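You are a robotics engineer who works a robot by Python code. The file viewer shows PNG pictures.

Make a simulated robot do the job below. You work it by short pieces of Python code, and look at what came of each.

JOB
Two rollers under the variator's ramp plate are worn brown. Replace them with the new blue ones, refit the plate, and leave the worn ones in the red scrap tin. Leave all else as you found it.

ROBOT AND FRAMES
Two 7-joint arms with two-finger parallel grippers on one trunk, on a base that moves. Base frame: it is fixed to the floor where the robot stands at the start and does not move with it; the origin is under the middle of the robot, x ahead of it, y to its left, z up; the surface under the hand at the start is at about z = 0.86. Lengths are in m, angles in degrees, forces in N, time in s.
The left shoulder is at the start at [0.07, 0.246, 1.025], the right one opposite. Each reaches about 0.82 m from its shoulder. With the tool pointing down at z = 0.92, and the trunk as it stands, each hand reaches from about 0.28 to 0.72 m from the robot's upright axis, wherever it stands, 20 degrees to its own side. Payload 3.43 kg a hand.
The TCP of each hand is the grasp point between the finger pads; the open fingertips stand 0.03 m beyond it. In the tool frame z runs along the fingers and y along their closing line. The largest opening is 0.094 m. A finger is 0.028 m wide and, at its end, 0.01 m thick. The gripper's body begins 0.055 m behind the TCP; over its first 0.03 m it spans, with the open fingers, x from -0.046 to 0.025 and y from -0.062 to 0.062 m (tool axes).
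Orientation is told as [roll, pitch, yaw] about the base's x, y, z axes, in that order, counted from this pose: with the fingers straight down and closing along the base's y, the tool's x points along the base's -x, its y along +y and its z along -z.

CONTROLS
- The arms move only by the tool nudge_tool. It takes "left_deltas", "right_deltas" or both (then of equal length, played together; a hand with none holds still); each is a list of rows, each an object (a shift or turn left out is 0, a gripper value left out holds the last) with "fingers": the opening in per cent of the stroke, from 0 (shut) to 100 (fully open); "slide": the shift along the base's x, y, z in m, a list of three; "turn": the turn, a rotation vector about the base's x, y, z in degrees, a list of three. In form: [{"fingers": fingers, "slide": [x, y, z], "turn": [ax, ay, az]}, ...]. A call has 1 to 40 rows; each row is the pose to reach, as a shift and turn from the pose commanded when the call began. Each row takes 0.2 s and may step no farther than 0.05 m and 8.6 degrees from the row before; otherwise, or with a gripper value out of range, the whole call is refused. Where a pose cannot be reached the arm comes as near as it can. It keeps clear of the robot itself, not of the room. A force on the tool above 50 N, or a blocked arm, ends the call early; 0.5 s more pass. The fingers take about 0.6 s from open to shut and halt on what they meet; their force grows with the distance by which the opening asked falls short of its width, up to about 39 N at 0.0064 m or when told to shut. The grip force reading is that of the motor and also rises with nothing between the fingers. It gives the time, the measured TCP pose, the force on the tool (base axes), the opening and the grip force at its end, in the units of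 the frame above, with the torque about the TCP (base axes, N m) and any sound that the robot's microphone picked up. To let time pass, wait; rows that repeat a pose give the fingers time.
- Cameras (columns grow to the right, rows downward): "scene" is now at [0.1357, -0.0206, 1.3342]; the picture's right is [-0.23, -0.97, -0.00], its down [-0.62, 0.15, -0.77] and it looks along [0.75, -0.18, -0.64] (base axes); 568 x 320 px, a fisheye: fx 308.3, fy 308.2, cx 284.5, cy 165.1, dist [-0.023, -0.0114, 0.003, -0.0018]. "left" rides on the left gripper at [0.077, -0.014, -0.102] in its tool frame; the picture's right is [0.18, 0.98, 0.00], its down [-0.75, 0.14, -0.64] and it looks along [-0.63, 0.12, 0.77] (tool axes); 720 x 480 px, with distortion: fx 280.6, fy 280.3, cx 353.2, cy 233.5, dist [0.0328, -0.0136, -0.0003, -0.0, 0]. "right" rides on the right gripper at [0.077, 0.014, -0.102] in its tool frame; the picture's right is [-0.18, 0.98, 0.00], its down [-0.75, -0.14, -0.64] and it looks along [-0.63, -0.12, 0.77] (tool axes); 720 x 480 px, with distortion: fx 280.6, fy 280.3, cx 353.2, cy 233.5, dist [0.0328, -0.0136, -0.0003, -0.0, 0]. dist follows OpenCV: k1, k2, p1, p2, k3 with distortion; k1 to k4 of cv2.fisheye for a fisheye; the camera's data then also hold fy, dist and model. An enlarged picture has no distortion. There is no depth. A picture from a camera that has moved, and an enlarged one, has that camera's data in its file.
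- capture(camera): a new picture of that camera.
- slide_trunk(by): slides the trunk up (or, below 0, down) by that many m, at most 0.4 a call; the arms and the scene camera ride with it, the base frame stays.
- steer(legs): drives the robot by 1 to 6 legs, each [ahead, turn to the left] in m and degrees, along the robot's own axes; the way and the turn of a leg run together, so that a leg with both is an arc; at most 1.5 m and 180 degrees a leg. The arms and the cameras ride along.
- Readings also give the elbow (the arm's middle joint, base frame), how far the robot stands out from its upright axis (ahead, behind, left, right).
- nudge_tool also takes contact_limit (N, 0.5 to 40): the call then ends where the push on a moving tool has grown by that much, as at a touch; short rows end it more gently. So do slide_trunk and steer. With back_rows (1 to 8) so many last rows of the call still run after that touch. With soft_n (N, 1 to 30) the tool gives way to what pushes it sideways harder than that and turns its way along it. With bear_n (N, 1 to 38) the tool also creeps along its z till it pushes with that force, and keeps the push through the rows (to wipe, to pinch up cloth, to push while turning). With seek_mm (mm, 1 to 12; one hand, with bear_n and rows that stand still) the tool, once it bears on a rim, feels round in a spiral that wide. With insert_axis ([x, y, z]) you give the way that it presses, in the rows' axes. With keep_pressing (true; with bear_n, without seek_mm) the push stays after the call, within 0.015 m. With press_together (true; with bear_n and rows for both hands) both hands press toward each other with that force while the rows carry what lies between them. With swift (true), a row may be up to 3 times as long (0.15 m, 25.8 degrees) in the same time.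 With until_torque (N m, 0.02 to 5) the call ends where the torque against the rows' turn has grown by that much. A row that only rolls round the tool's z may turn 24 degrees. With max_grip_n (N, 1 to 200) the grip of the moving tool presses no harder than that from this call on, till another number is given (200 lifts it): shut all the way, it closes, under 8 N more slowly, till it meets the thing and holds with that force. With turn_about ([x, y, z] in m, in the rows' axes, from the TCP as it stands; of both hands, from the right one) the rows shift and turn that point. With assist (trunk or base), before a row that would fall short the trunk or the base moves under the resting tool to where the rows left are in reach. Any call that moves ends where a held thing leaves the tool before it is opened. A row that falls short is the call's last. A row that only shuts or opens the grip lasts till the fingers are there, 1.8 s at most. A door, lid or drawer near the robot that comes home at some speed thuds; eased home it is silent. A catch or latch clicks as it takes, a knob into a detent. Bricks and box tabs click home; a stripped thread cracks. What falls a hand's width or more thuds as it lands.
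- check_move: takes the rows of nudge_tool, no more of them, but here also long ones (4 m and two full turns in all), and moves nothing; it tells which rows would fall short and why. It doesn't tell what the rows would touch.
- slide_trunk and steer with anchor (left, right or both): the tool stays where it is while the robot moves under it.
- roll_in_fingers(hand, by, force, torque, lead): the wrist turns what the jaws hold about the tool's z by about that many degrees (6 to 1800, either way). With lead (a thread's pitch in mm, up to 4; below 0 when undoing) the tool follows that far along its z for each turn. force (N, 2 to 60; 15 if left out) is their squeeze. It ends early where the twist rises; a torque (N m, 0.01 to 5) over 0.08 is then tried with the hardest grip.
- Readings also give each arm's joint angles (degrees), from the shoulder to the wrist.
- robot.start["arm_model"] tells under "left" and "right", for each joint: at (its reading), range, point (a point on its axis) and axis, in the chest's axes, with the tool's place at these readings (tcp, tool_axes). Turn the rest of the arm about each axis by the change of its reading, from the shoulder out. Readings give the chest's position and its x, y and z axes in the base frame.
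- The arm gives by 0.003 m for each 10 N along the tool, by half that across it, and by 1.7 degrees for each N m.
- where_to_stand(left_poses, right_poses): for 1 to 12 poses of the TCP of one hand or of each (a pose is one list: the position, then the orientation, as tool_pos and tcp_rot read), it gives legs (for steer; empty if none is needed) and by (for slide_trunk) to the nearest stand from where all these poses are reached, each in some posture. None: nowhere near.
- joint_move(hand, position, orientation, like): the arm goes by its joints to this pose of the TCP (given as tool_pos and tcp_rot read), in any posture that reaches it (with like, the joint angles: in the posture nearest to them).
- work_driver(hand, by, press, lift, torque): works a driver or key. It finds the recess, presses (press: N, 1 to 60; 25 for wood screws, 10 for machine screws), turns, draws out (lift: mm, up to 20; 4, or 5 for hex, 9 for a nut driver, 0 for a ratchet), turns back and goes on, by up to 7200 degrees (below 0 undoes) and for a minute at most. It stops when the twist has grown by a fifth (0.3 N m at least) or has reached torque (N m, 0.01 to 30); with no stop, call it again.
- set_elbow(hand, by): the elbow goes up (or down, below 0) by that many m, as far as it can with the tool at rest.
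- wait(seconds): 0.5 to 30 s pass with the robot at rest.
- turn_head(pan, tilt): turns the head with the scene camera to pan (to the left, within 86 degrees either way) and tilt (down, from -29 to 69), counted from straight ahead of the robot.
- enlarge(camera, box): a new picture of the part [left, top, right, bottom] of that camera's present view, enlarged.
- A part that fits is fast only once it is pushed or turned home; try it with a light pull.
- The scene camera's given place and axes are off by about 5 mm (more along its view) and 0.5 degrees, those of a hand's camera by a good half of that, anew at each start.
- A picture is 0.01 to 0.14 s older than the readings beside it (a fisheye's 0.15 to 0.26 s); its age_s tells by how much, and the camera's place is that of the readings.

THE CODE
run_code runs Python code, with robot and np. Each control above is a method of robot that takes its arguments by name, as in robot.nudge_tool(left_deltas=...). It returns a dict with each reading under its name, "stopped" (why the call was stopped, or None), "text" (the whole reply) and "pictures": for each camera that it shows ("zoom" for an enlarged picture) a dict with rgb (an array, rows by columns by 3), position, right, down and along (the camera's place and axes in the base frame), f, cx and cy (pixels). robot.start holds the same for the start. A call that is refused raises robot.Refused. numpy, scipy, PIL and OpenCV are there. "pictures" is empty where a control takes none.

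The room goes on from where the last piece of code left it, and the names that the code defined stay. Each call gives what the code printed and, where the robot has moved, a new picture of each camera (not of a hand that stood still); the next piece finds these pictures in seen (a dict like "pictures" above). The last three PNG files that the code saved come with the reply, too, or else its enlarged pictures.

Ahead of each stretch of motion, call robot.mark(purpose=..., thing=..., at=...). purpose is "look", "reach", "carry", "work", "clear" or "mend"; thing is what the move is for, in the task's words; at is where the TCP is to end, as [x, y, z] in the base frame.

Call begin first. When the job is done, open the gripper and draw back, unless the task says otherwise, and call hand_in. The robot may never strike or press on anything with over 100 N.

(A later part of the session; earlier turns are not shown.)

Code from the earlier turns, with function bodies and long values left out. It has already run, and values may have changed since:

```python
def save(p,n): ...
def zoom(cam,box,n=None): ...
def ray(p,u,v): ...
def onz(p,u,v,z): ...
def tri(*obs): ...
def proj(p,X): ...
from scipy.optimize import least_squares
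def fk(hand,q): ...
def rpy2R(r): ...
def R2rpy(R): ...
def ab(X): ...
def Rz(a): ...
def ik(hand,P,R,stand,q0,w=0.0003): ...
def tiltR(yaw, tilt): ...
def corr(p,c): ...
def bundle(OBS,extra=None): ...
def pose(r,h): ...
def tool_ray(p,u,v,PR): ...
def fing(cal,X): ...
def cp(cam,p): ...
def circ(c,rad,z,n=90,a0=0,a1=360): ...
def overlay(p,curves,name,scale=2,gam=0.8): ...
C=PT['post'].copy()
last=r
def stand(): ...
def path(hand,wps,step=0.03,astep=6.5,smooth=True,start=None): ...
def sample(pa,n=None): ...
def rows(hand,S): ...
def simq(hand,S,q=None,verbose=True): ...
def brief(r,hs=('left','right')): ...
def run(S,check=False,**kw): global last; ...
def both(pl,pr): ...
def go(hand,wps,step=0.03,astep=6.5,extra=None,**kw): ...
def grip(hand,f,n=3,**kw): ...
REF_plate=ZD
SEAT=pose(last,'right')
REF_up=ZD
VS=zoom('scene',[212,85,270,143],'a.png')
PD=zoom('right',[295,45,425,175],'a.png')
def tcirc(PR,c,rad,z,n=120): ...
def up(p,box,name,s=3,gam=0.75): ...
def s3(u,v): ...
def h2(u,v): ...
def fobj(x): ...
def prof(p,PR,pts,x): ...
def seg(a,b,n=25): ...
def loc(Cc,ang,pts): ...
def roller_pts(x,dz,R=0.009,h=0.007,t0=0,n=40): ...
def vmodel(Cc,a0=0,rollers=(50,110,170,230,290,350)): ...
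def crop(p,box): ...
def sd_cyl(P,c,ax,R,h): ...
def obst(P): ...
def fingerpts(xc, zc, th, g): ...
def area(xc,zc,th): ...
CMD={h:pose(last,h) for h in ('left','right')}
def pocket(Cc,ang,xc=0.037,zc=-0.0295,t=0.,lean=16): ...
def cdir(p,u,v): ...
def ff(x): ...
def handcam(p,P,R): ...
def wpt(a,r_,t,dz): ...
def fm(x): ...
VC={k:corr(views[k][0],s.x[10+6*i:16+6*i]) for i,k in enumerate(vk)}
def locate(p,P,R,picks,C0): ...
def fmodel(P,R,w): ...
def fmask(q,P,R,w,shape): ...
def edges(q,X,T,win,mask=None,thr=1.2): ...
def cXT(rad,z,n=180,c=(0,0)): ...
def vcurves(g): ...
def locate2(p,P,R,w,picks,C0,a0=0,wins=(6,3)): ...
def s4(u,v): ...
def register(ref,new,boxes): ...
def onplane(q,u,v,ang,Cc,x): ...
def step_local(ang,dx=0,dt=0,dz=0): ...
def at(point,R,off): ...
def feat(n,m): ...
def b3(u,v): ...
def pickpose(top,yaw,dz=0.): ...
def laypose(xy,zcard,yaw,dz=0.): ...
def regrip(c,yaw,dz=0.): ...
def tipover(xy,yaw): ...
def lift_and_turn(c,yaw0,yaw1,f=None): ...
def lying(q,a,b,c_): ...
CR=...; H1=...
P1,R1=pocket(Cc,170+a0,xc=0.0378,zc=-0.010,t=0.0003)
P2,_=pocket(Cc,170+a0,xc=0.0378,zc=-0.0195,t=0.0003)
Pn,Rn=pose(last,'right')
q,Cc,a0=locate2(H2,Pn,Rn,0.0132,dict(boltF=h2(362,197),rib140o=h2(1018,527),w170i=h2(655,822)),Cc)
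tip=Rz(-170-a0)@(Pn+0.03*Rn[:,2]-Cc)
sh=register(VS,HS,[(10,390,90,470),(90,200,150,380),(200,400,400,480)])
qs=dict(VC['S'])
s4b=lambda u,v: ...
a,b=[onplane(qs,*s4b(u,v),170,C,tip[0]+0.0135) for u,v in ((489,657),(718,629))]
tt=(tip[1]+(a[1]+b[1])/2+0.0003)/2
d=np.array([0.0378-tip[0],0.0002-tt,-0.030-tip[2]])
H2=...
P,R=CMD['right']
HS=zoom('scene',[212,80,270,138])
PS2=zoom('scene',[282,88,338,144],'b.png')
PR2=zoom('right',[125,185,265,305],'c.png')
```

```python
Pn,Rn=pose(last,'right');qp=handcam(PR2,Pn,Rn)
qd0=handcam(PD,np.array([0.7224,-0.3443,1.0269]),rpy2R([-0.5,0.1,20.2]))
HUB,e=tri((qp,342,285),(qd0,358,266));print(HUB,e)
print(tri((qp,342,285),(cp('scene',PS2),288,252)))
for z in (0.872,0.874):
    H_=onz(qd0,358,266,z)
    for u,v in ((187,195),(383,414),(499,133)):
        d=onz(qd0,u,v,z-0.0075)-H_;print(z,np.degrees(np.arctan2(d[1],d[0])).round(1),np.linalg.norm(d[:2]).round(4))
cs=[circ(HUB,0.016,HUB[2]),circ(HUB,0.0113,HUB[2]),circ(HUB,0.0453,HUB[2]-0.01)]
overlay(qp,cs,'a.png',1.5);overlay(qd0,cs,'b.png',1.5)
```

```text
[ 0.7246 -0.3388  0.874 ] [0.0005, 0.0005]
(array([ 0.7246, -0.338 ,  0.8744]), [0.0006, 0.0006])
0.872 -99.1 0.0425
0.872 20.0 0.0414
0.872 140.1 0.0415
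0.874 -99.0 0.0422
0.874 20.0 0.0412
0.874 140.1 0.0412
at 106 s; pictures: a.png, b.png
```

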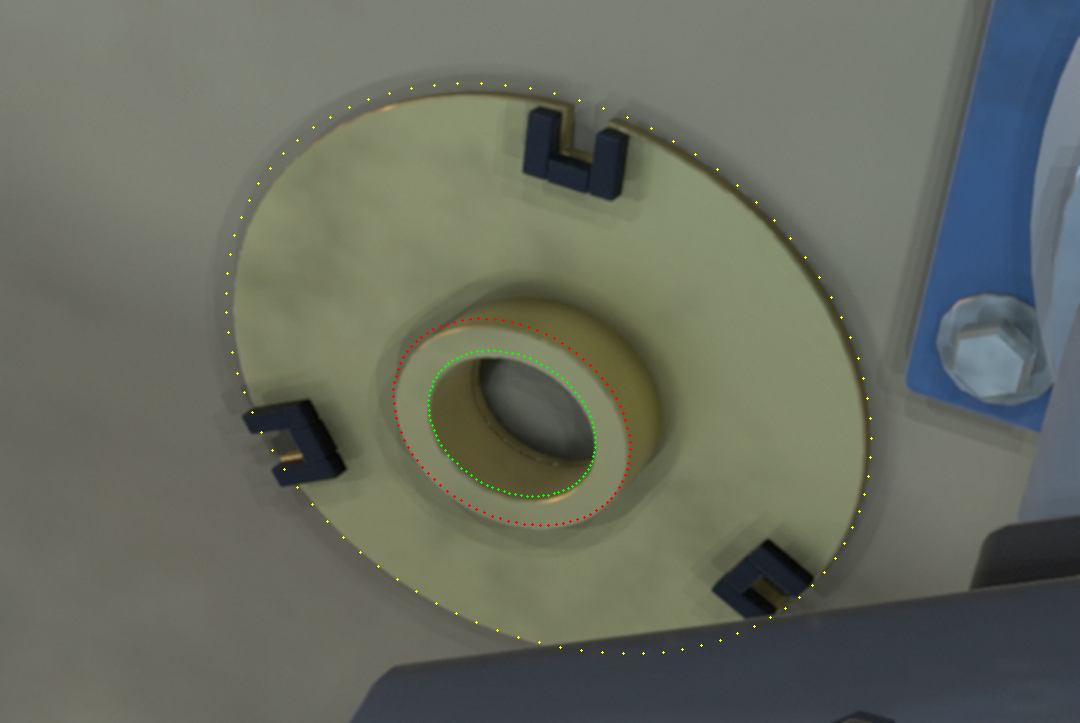

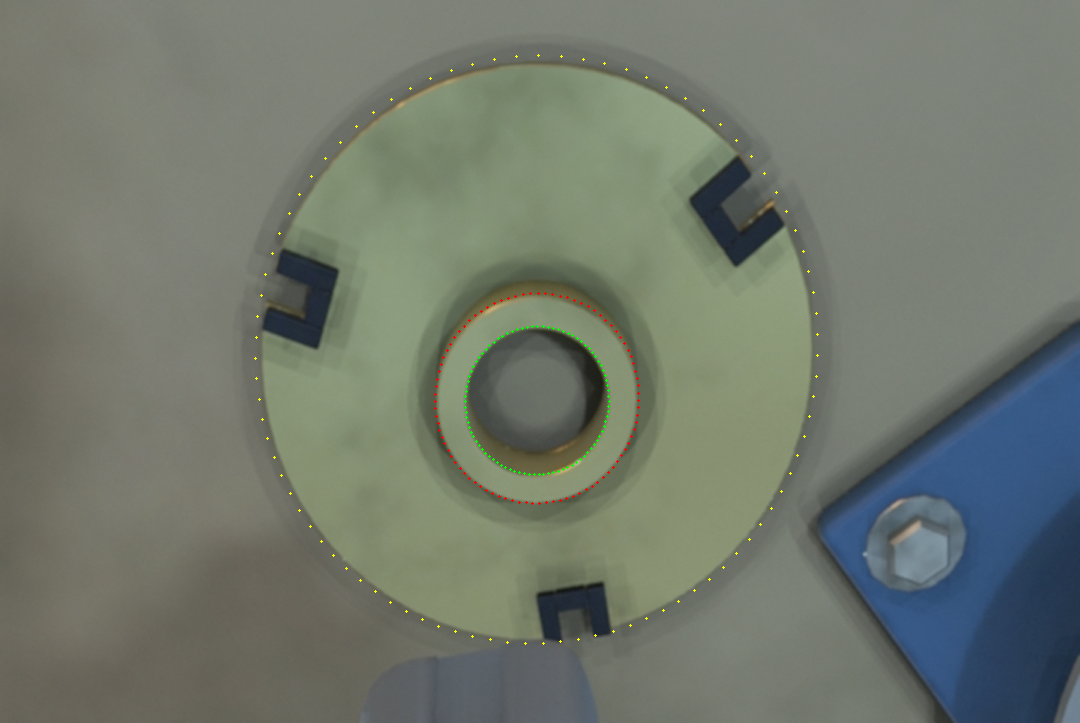

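```python
P,R=CMD['right'];HUB=np.array([0.7246,-0.3385,0.874]);RH=tiltR(20,0)
Ra=tiltR(0,-11);Rb=tiltR(15,-3)
wps=[(P+[0,0,0.008],R,None,0.004),(P+[0,0,0.028],R,None,0.01),(P+[-0.004,-0.05,0.042],Ra,None),(np.array([0.722,-0.325,0.965]),Rb,43),(HUB+[0,0,0.058],RH,43),(HUB+[0,0,0.042],RH,43,0.01)]
S=sample(path('right',wps));simq('right',S)
S=[(p_,r_,None if f is None else 43) for p_,r_,f in S]
ck=robot.check_move(right_deltas=rows('right',S))['text'];print(ck,len(S))
robot.mark(purpose='reach',thing='ramp plate',at=[float(x) for x in HUB+[0,0,0.02]])
if ck.startswith('every'):
    r=run({'right':S})
    PH=zoom('right',[255,70,455,250]);up(PH,(0,0,720,482),'a.png',2);robot.capture(camera='left');LL=zoom('left',[160,10,270,130],'b.png');HS=zoom('scene',[212,82,270,140],'c.png')
```

```text
right q [114.  22.  59.  87. -40. -85.  45.] elbow [ 0.689 -0.102] 1.198 max b 0.024 err 0.0
every row is in reach 12
t 108.8 stopped None chest z 1.0974
right [0.7249, -0.3375, 0.9156] [-0.1, -0.2, 20.4] F [-0.9, 0.1, -0.2] M [0.0, 0.01, 0.01] w 0.0407 0.0 q [114.2, 22.1, 59.6, 87.1, -40.8, -85.3, 44.5] elbow [ 0.687 -0.104] 1.1985
  > right joints allow a turn about the tool's z of: [170.0, -260.0]
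at 109 s; pictures: scene, right, a.png, b.png, c.png
```

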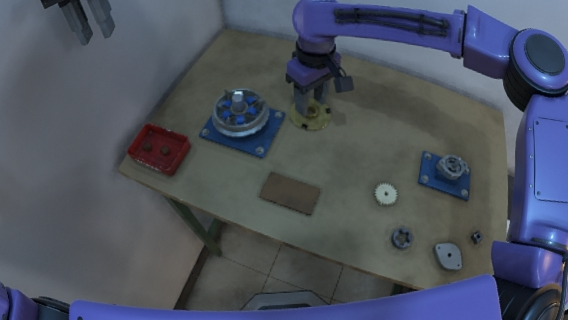

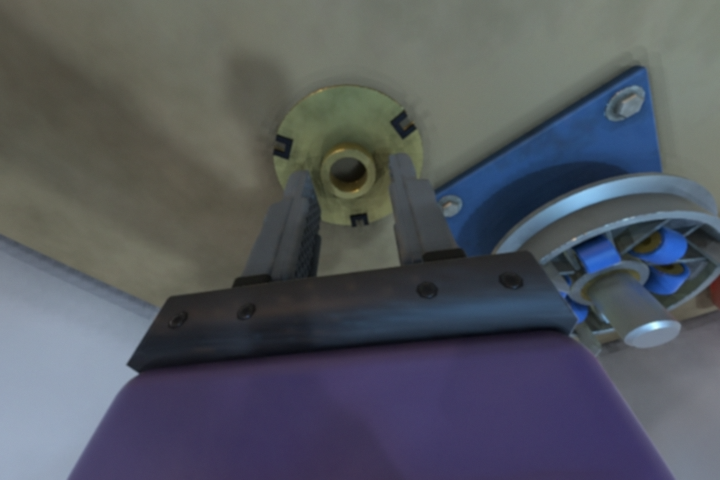

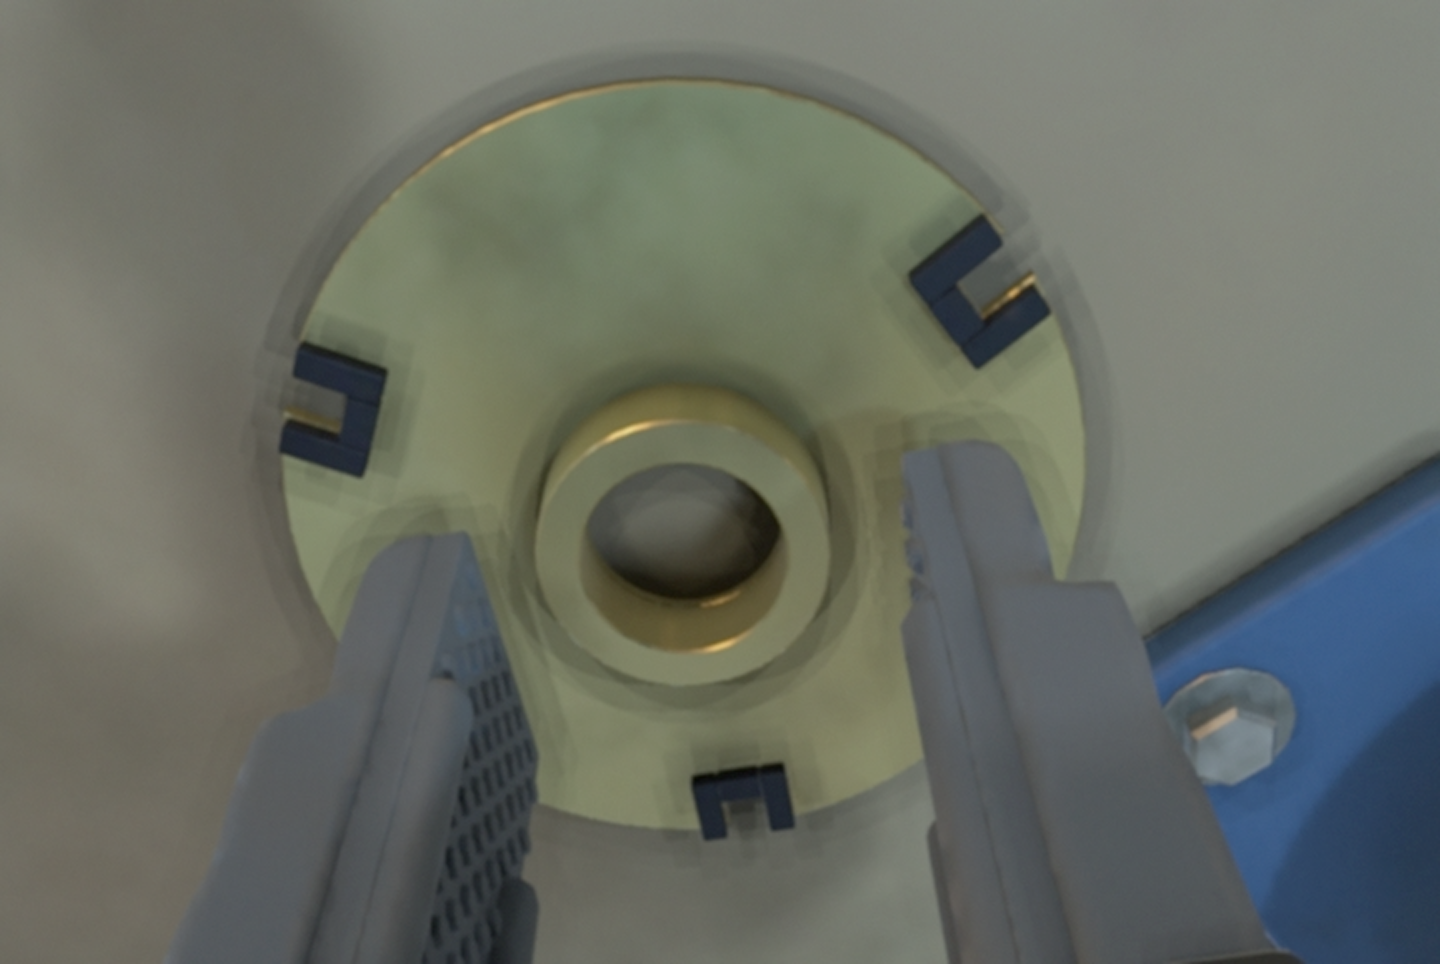

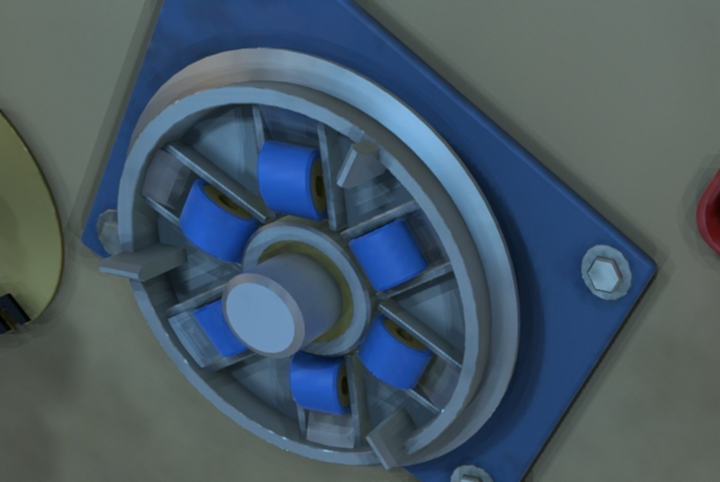

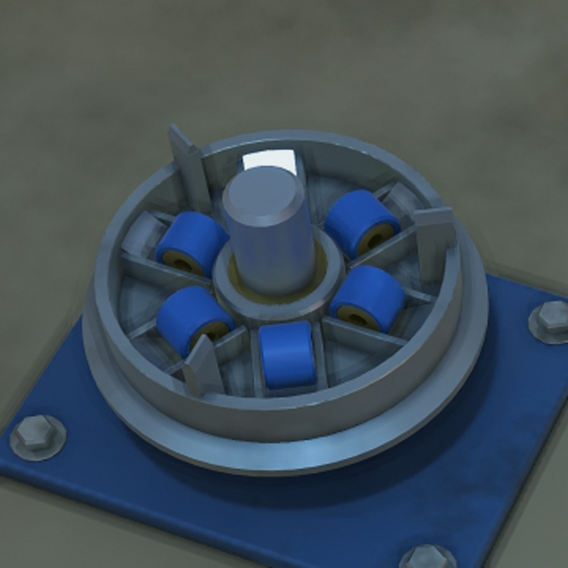

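```python
Pn,Rn=pose(last,'right');q=handcam(PH,Pn,Rn)
H_=onz(q,*h2(684,555),0.874);print(H_,np.linalg.norm(onz(q,*h2(536,555),0.874)-onz(q,*h2(831,545),0.874)))
CMD['right']=(Pn,Rn)
r=go('right',[(H_+[0,0,0.032],RH,None,0.005),(H_+[0,0,0.024],RH,None,0.003),(H_+[0,0,0.0175],RH,None)],step=0.0013,contact_limit=3)
print('tip z',r['right_tool_pos'][2]-0.03)
r=grip('right',0,n=2,max_grip_n=28)
PG=zoom('right',[260,90,460,270],'a.png');PG_PR=pose(last,'right');KS=zoom('scene',[282,84,338,140],'b.png')
```

```text
[ 0.7245 -0.3402  0.874 ] 0.03139340436220601
t 111.2 stopped None chest z 1.0974
right [0.7243, -0.3413, 0.8916] [0.0, -0.2, 19.8] F [0.3, 0.0, 2.4] M [-0.04, 0.04, 0.04] w 0.0407 0.0 q [112.3, 21.8, 58.1, 87.0, -43.1, -82.1, 43.9] elbow [ 0.693 -0.1  ] 1.1894
  > right joints allow a turn about the tool's z of: [170.0, -240.0]
tip z 0.8615999999999999
t 112.4 stopped None chest z 1.0974
right [0.7244, -0.3411, 0.8917] [0.0, -0.1, 19.8] F [0.2, -1.9, 3.5] M [0.12, 0.17, 0.04] w 0.0305 23.7 q [112.4, 21.8, 58.1, 87.0, -43.1, -82.2, 43.9] elbow [ 0.693 -0.1  ] 1.1894
  > right joints allow a turn about the tool's z of: [170.0, -240.0]
at 112 s; pictures: scene, right, a.png, b.png
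```

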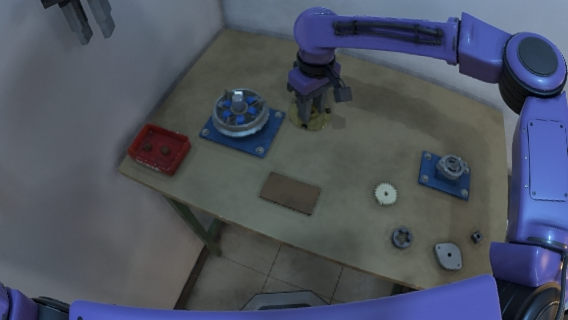

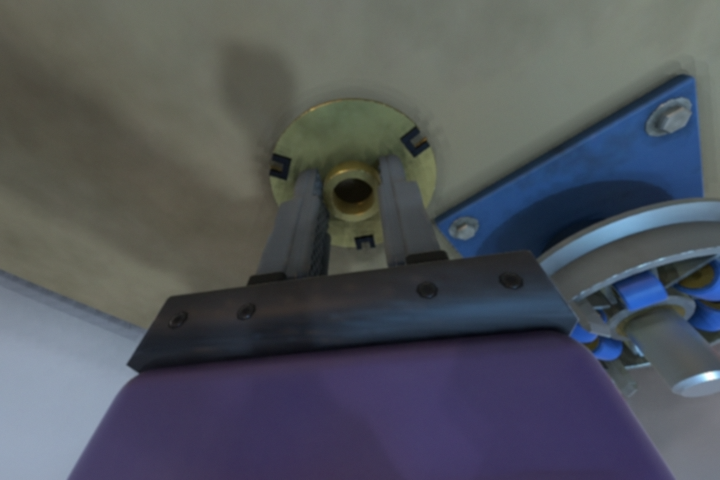

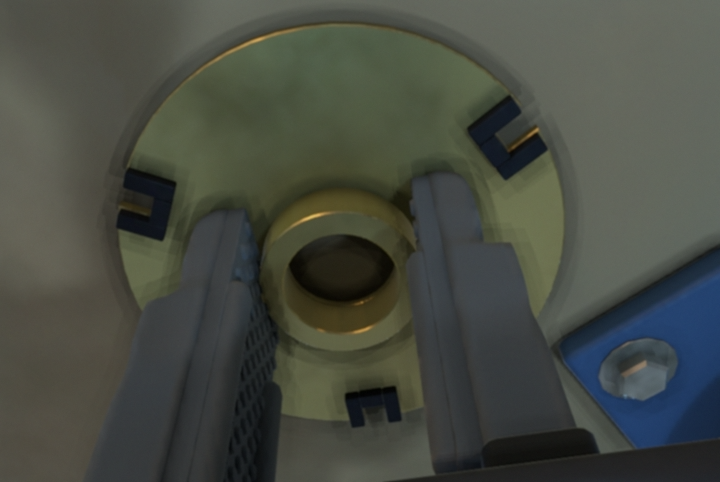

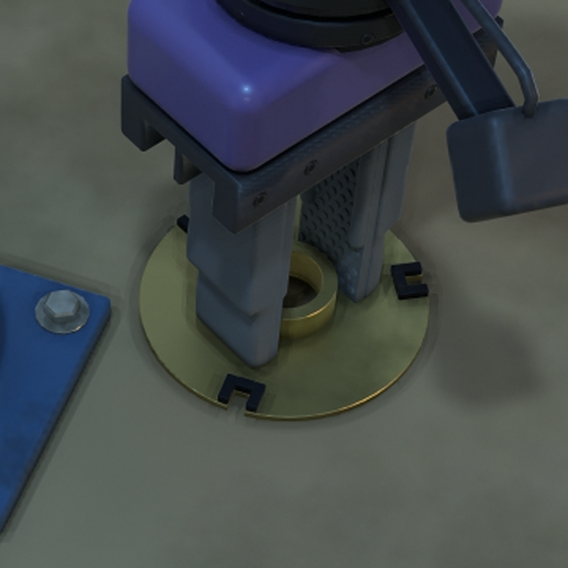

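```python
P,R=CMD['right'];CR=np.array([0.7435,-0.1930,0.9495])
wps=[(P+[0,0,0.012],RH,None,0.008),(P+[0,0.003,0.07],RH,None),(np.array([0.728,-0.312,0.984]),RH,None),(np.array([0.733,-0.275,0.993]),RH,None),(np.array([0.7425,-0.203,0.992]),RH,None),(np.array([CR[0],CR[1],0.989]),RH,None,0.008)]
S=sample(path('right',wps,step=0.018));simq('right',S);ck=robot.check_move(right_deltas=rows('right',S))['text'];print(ck,len(S))
robot.mark(purpose='carry',thing='ramp plate',at=[0.7435,-0.193,0.955])
if ck.startswith('every'):
    r=run({'right':S})
    PH=zoom('right',[220,0,490,270]);up(PH,(0,0,720,482),'a.png',2);robot.capture(camera='left');LL=zoom('left',[140,10,270,150],'b.png');HS=zoom('scene',[205,70,275,140],'c.png')
```

```text
right q [118.  -1.  65.  69. -25. -95.  54.] elbow [0.641 0.004] 1.222 max b 0.004 err 0.0
every row is in reach 15
t 115.8 stopped None chest z 1.0973
right [0.7425, -0.1947, 0.9887] [0.0, -0.2, 19.7] F [0.5, 0.3, -1.7] M [-0.03, -0.01, 0.02] w 0.0305 23.5 q [118.0, -0.9, 65.3, 68.8, -25.7, -95.2, 54.1] elbow [0.641 0.005] 1.2231
  > right joints allow a turn about the tool's z of: [140.0, -270.0]
at 116 s; pictures: scene, right, a.png, b.png, c.png
```

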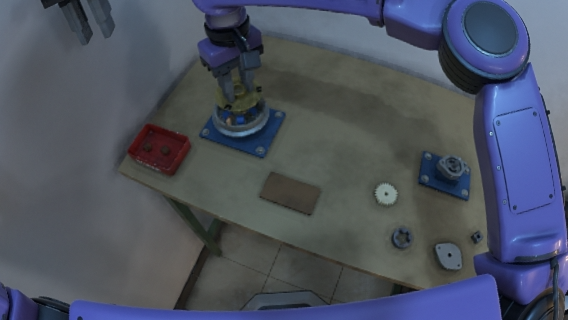

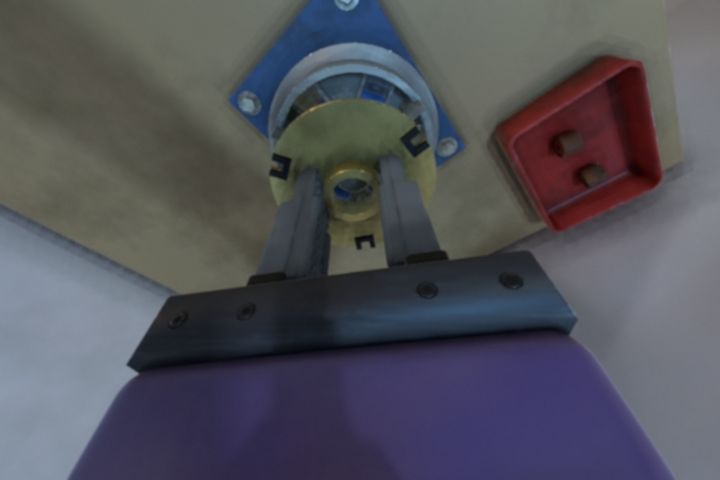

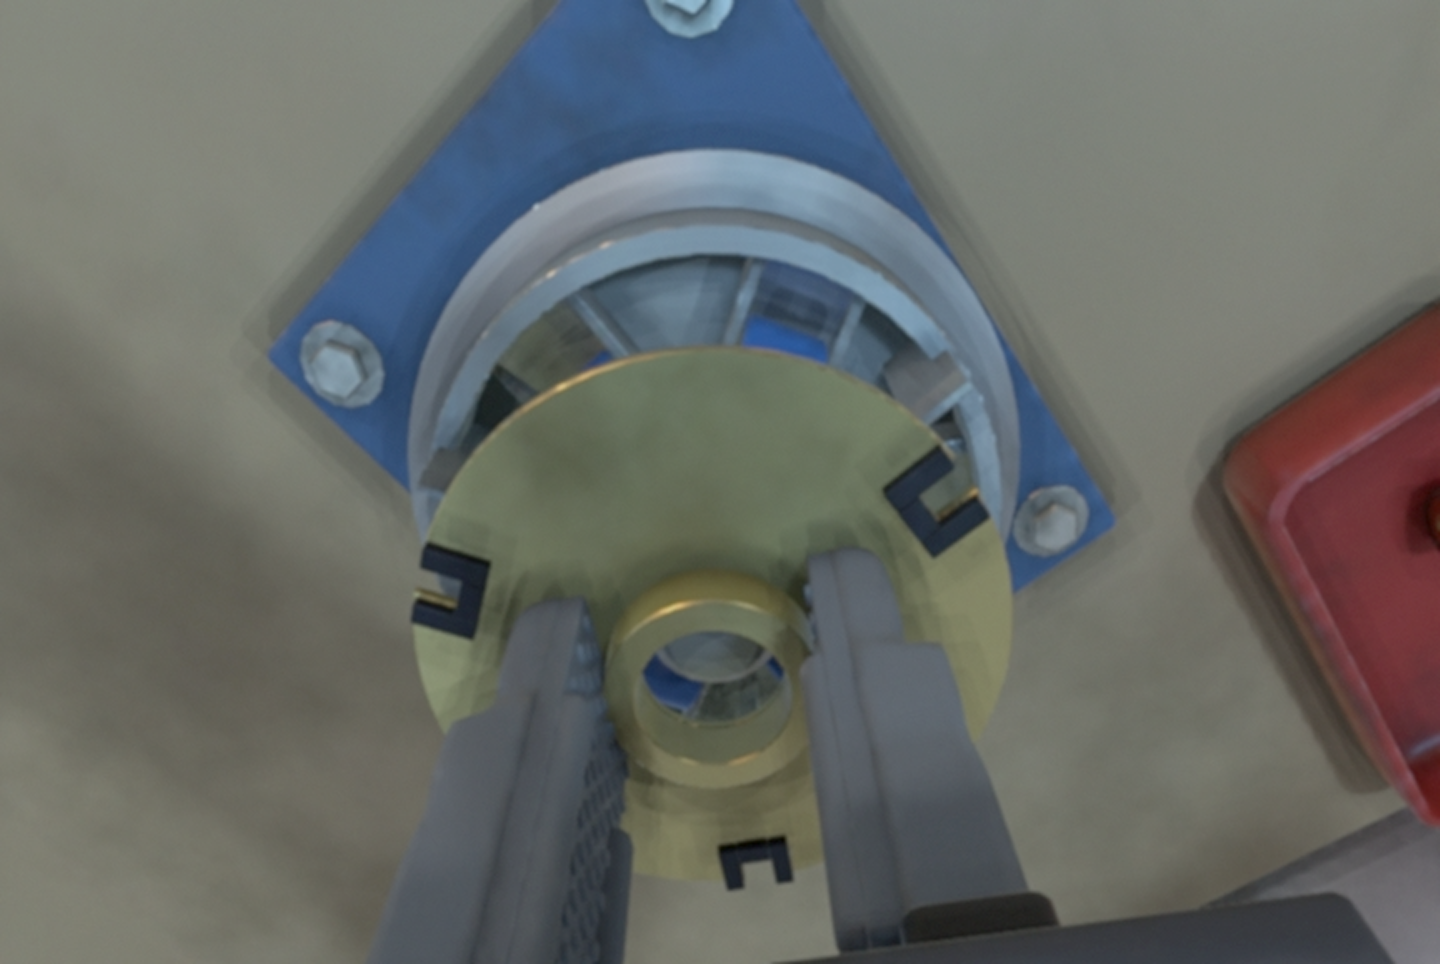

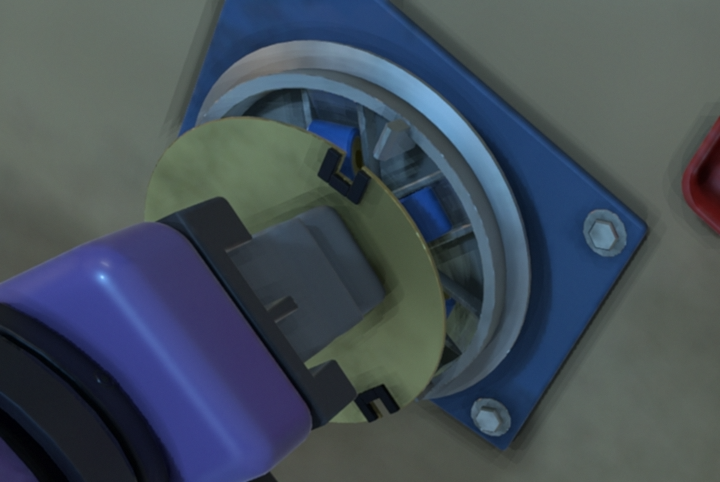

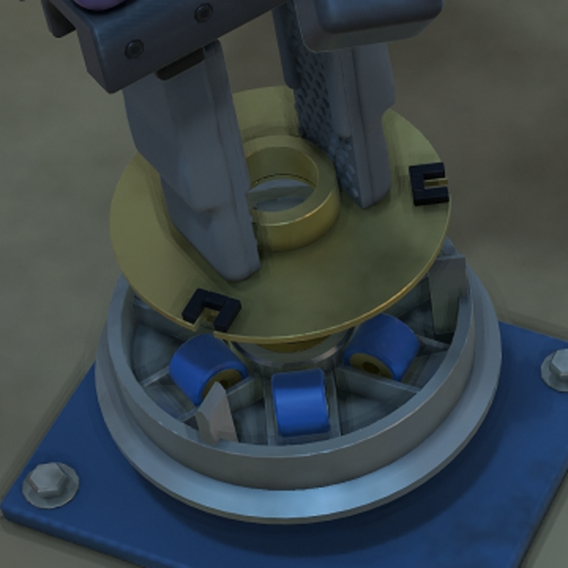

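```python
def platefit(p,P,R,picks,x0):
    q=handcam(p,P,R)
    def gp(k,x):
        a,io,sg=k;return x[:3]+Rz(x[3]+a)@np.array([0.0353 if io=='i' else 0.0443,sg*0.0058,0.0028])
    f=lambda x: np.concatenate([proj(q,gp(k,x))[0]-uv for k,uv in picks.items()])
    s=least_squares(f,x0,x_scale=[.001]*3+[.1]);print('plate',s.x,'rms px',np.sqrt(np.mean(s.fun**2)).round(2));return s.x
# present grip, picture PG (same grip as now); reference picture REF_up (same grip as when seated)
pk_new={(260,'i',-1):(176,183),(260,'i',1):(164,241),(260,'o',-1):(126,173),(260,'o',1):(116,228),(140,'i',1):(468,132),(140,'i',-1):(506,179),(140,'o',1):(511,99),(140,'o',-1):(547,148),(20,'i',-1):(345,396),(20,'i',1):(396,388),(20,'o',-1):(351,428),(20,'o',1):(402,421)}
pk_ref={(260,'i',-1):h2(350,343),(260,'i',1):h2(324,457),(260,'o',-1):h2(251,315),(260,'o',1):h2(229,429),(140,'i',1):h2(938,246),(140,'i',-1):h2(1014,346),(140,'o',1):h2(1025,182),(140,'o',-1):h2(1096,284),(20,'i',-1):h2(683,779),(20,'i',1):h2(784,765),(20,'o',-1):h2(696,842),(20,'o',1):h2(795,829)}
pk_now={(260,'i',-1):h2(490,565),(260,'i',1):h2(473,640),(260,'o',-1):h2(426,548),(260,'o',1):h2(412,622),(140,'i',1):h2(883,493),(140,'i',-1):h2(935,557),(140,'o',1):h2(941,450),(140,'o',-1):h2(989,516),(20,'i',-1):h2(719,850),(20,'i',1):h2(786,840),(20,'o',-1):h2(728,891),(20,'o',1):h2(793,882)}
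Pn,Rn=pose(last,'right')
xr=platefit(REF_up,*SEAT,pk_ref,np.r_[CR[:2],0.925,0])
q,Cr,ar=locate2(REF_plate,*SEAT,0.0309,dict(boltR=(21,76),boltL=(622,207),rib140o=(563,107),rib260o=(80,192),rib20o=(378,450),post=(338,319)),CR,wins=(3,2))
print('ref plate - variator',xr[:3]-Cr,xr[3]-ar)
xn=platefit(PH,Pn,Rn,pk_now,np.r_[CR[:2],0.958,0]);xn2=platefit(PG,Pn,Rn,pk_new,np.r_[CR[:2],0.958,0])
q,Cn,an=locate2(PH,Pn,Rn,0.0305,dict(boltR=h2(336,371),boltL=h2(1055,524),rib140o=h2(968,383)),CR,wins=(3,2))
print('now plate - variator',xn[:3]-Cn,xn[3]-an)
overlay(q,vmodel(Cn,an)+[circ(xn,0.0445,xn[2]),circ(xn,0.016,xn[2]+0.01),circ(xn,0.0113,xn[2]+0.01)],'a.png',2)
```

```text
plate [ 0.7435 -0.1928  0.9249 -0.2292] rms px 1.41
picks only [ 0.7437 -0.1931  0.9488  0.0565]
with edges [ 0.7433 -0.1931  0.9491  0.0843] n 77 cost 10.8
ref plate - variator [ 0.0002  0.0003 -0.0241] -0.31351418413543014
plate [ 0.744  -0.1942  0.9571  0.1611] rms px 0.78
plate [ 0.7439 -0.1942  0.9572  0.1747] rms px 1.66
picks only [ 0.7423 -0.1942  0.9487 -0.0452]
with edges [ 0.7419 -0.1943  0.95   -0.0306] n 176 cost 9.8
now plate - variator [0.0021 0.0001 0.0072] 0.191668236530114
at 116 s; pictures: a.png
```

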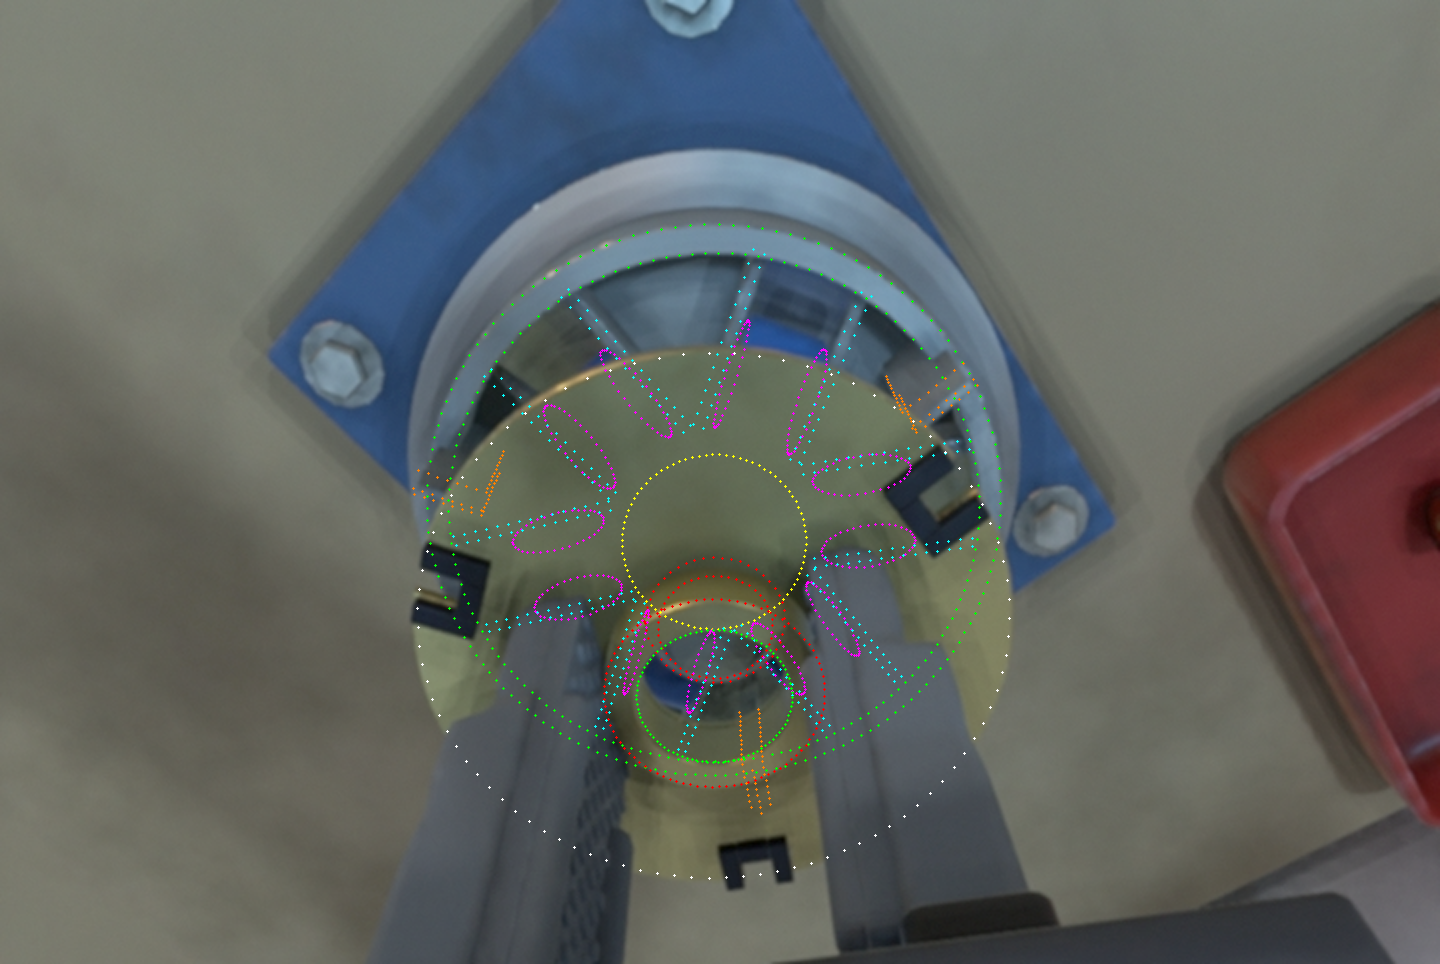

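```python
P,R=CMD['right'];R2=Rz(-0.3)@R;d=np.array([-0.0019,0.0002,0])
r=go('right',[(P+d+[0,0,-0.002],R2,None,0.0015),(P+d+[0,0,-0.012],R2,None,0.002),(P+d+[0,0,-0.027],R2,None,0.003),(P+d+[0,0,-0.034],R2,None,0.0014)],contact_limit=7)
print('sunk',Pn[2]-r['right_tool_pos'][2])
PH2=zoom('right',[260,90,460,270],'a.png');HS=zoom('scene',[200,70,280,150],'b.png')
```

```text
t 119.5 stopped None chest z 1.0995
right [0.7432, -0.1936, 0.9574] [0.0, -0.3, 19.7] F [0.0, 0.6, 2.7] M [0.0, 0.02, -0.02] w 0.0305 23.3 q [114.7, -0.4, 64.8, 70.8, -30.6, -91.3, 54.2] elbow [0.649 0.002] 1.2093
  > right joints allow a turn about the tool's z of: [140.0, -270.0]
sunk 0.031299999999999994
at 120 s; pictures: scene, right, a.png, b.png
```

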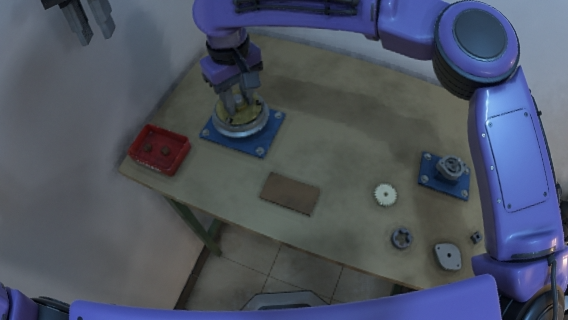

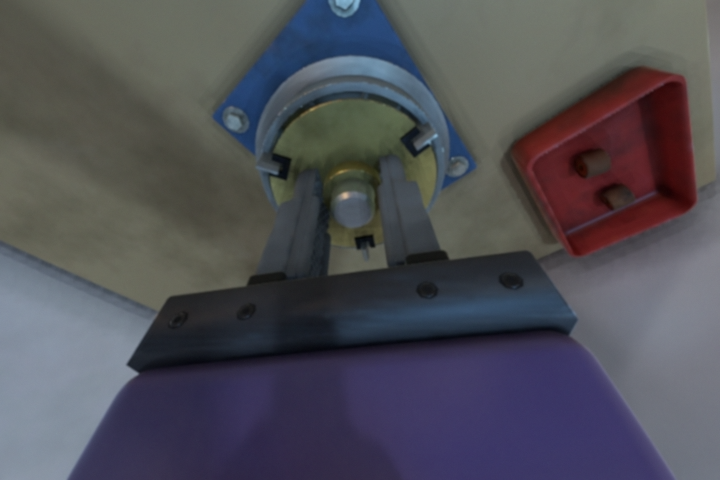

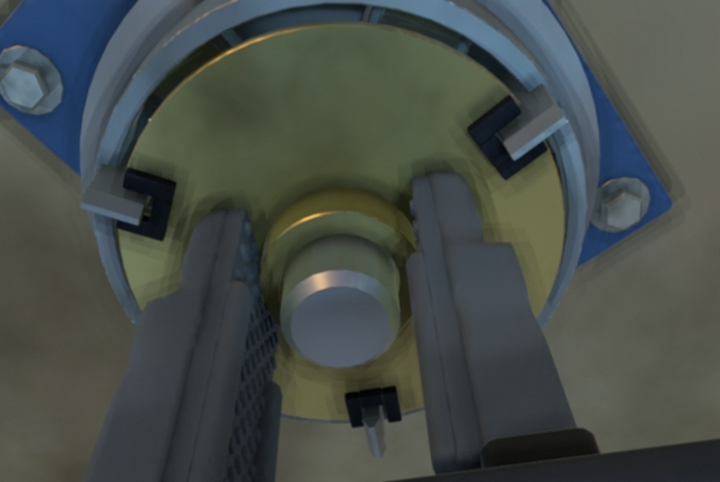

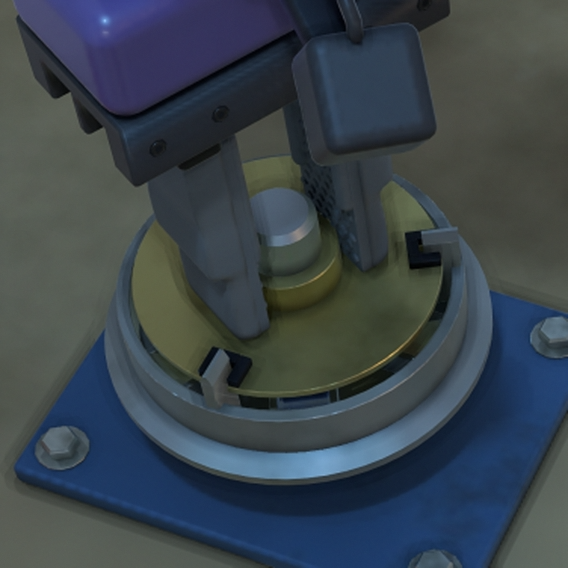

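```python
Pn,Rn=pose(last,'right')
xn=platefit(PG,Pn,Rn,pk_new,np.r_[CR[:2],0.925,0])
q,Cn,an=locate2(PH2,Pn,Rn,0.0305,dict(boltR=(22,86),boltL=(623,211),rib140o=(568,119),rib260o=(82,205),rib20o=(380,456),post=(340,328)),CR,wins=(3,2))
dz=(xn[:3]-Cn);print('now',dz,xn[3]-an,'ref',xr[:3]-Cr)
if dz[2]<-0.0230:
    P,R=CMD['right'];robot.mark(purpose='clear',thing='ramp plate',at=[0.66,-0.40,1.08])
    r=run({'right':[(P,R,42),(P,R,42)]})
    CMD['right']=pose(last,'right');P,R=CMD['right']
    S=sample(path('right',[(P+[0,0,0.012],R,None,0.008),(P+[0,0,0.045],R,None,0.02),(P+[-0.015,-0.05,0.085],R,None),([0.66,-0.40,1.08],tiltR(10,0),100)],step=0.035))
    r=run({'right':S})
    FS_=zoom('scene',[205,80,275,150],'a.png');robot.capture(camera='left');FL_=zoom('left',[140,0,420,150],'b.png');FR_=zoom('right',[400,90,640,270],'c.png')
```

```text
plate [ 0.7447 -0.1931  0.9259  0.1735] rms px 1.67
picks only [ 0.7447 -0.1932  0.9501 -0.3   ]
with edges [ 0.7444 -0.1933  0.9506 -0.2843] n 124 cost 12.7
now [ 0.0002  0.0002 -0.0246] 0.4577606358488144 ref [ 0.0002  0.0003 -0.0241]
t 120.7 stopped None chest z 1.0995
right [0.7436, -0.1934, 0.9575] [0.0, -0.1, 19.8] F [0.5, 0.4, 0.3] M [0.02, 0.01, -0.03] w 0.0395 0.0 q [114.7, -0.6, 64.8, 70.5, -30.3, -91.5, 54.1] elbow [0.647 0.006] 1.2077
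  > right joints allow a turn about the tool's z of: [140.0, -270.0]
t 123.5 stopped None chest z 1.0994
right [0.6586, -0.4, 1.0784] [0.2, 0.2, 9.6] F [0.4, -0.5, 0.8] M [0.01, 0.01, -0.02] w 0.0938 0.0 q [135.8, 36.6, 59.8, 96.6, -21.2, -105.9, 58.2] elbow [ 0.649 -0.195] 1.2651
  > right joints allow a turn about the tool's z of: [170.0, -280.0]
at 123 s; pictures: scene, right, a.png, b.png, c.png
```

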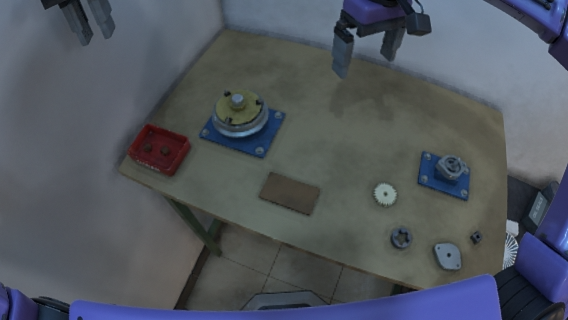

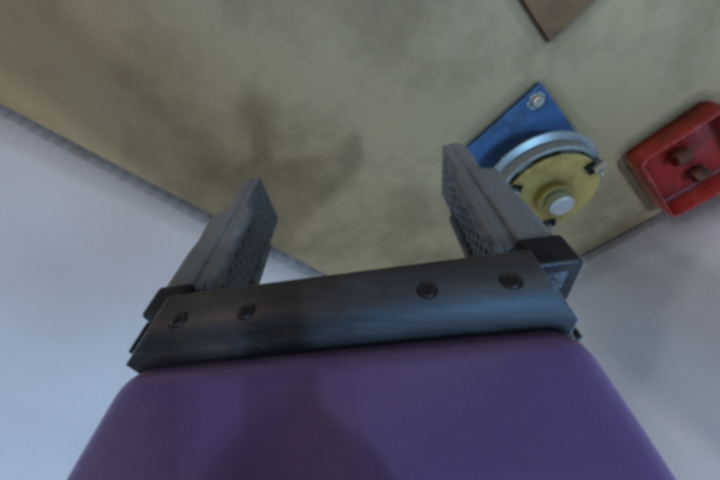

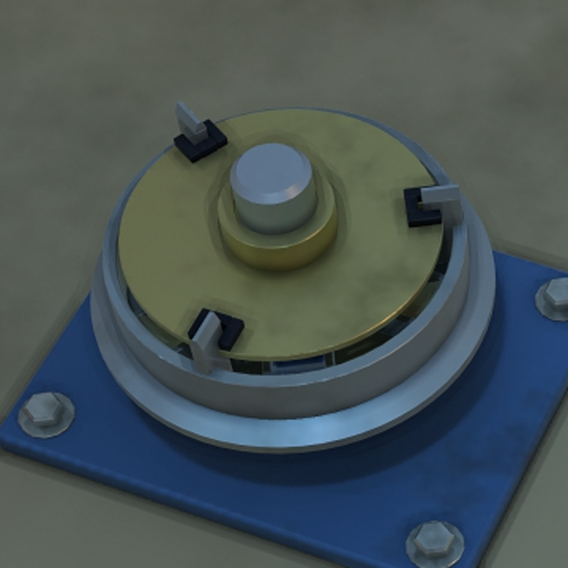

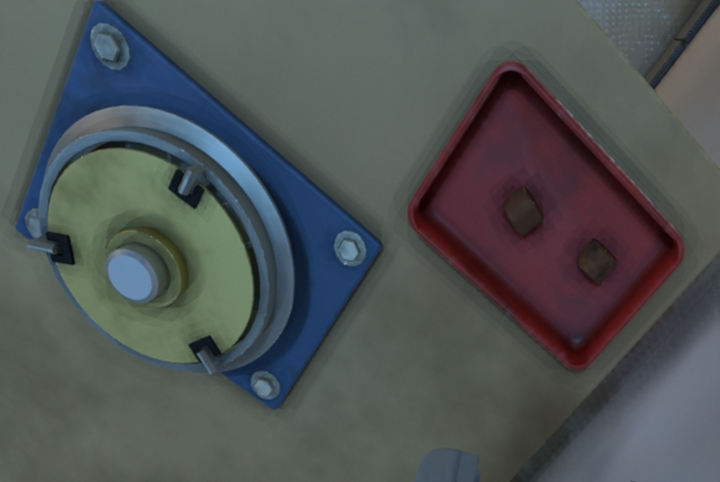

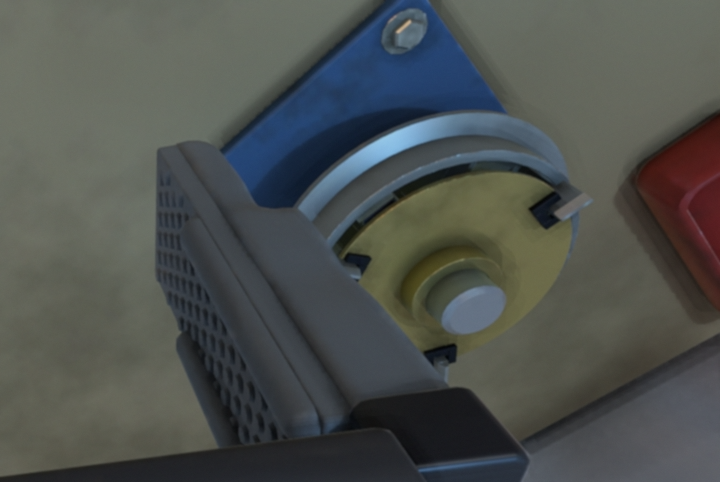

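Request:
hand_in()

```text
Handed in.
```

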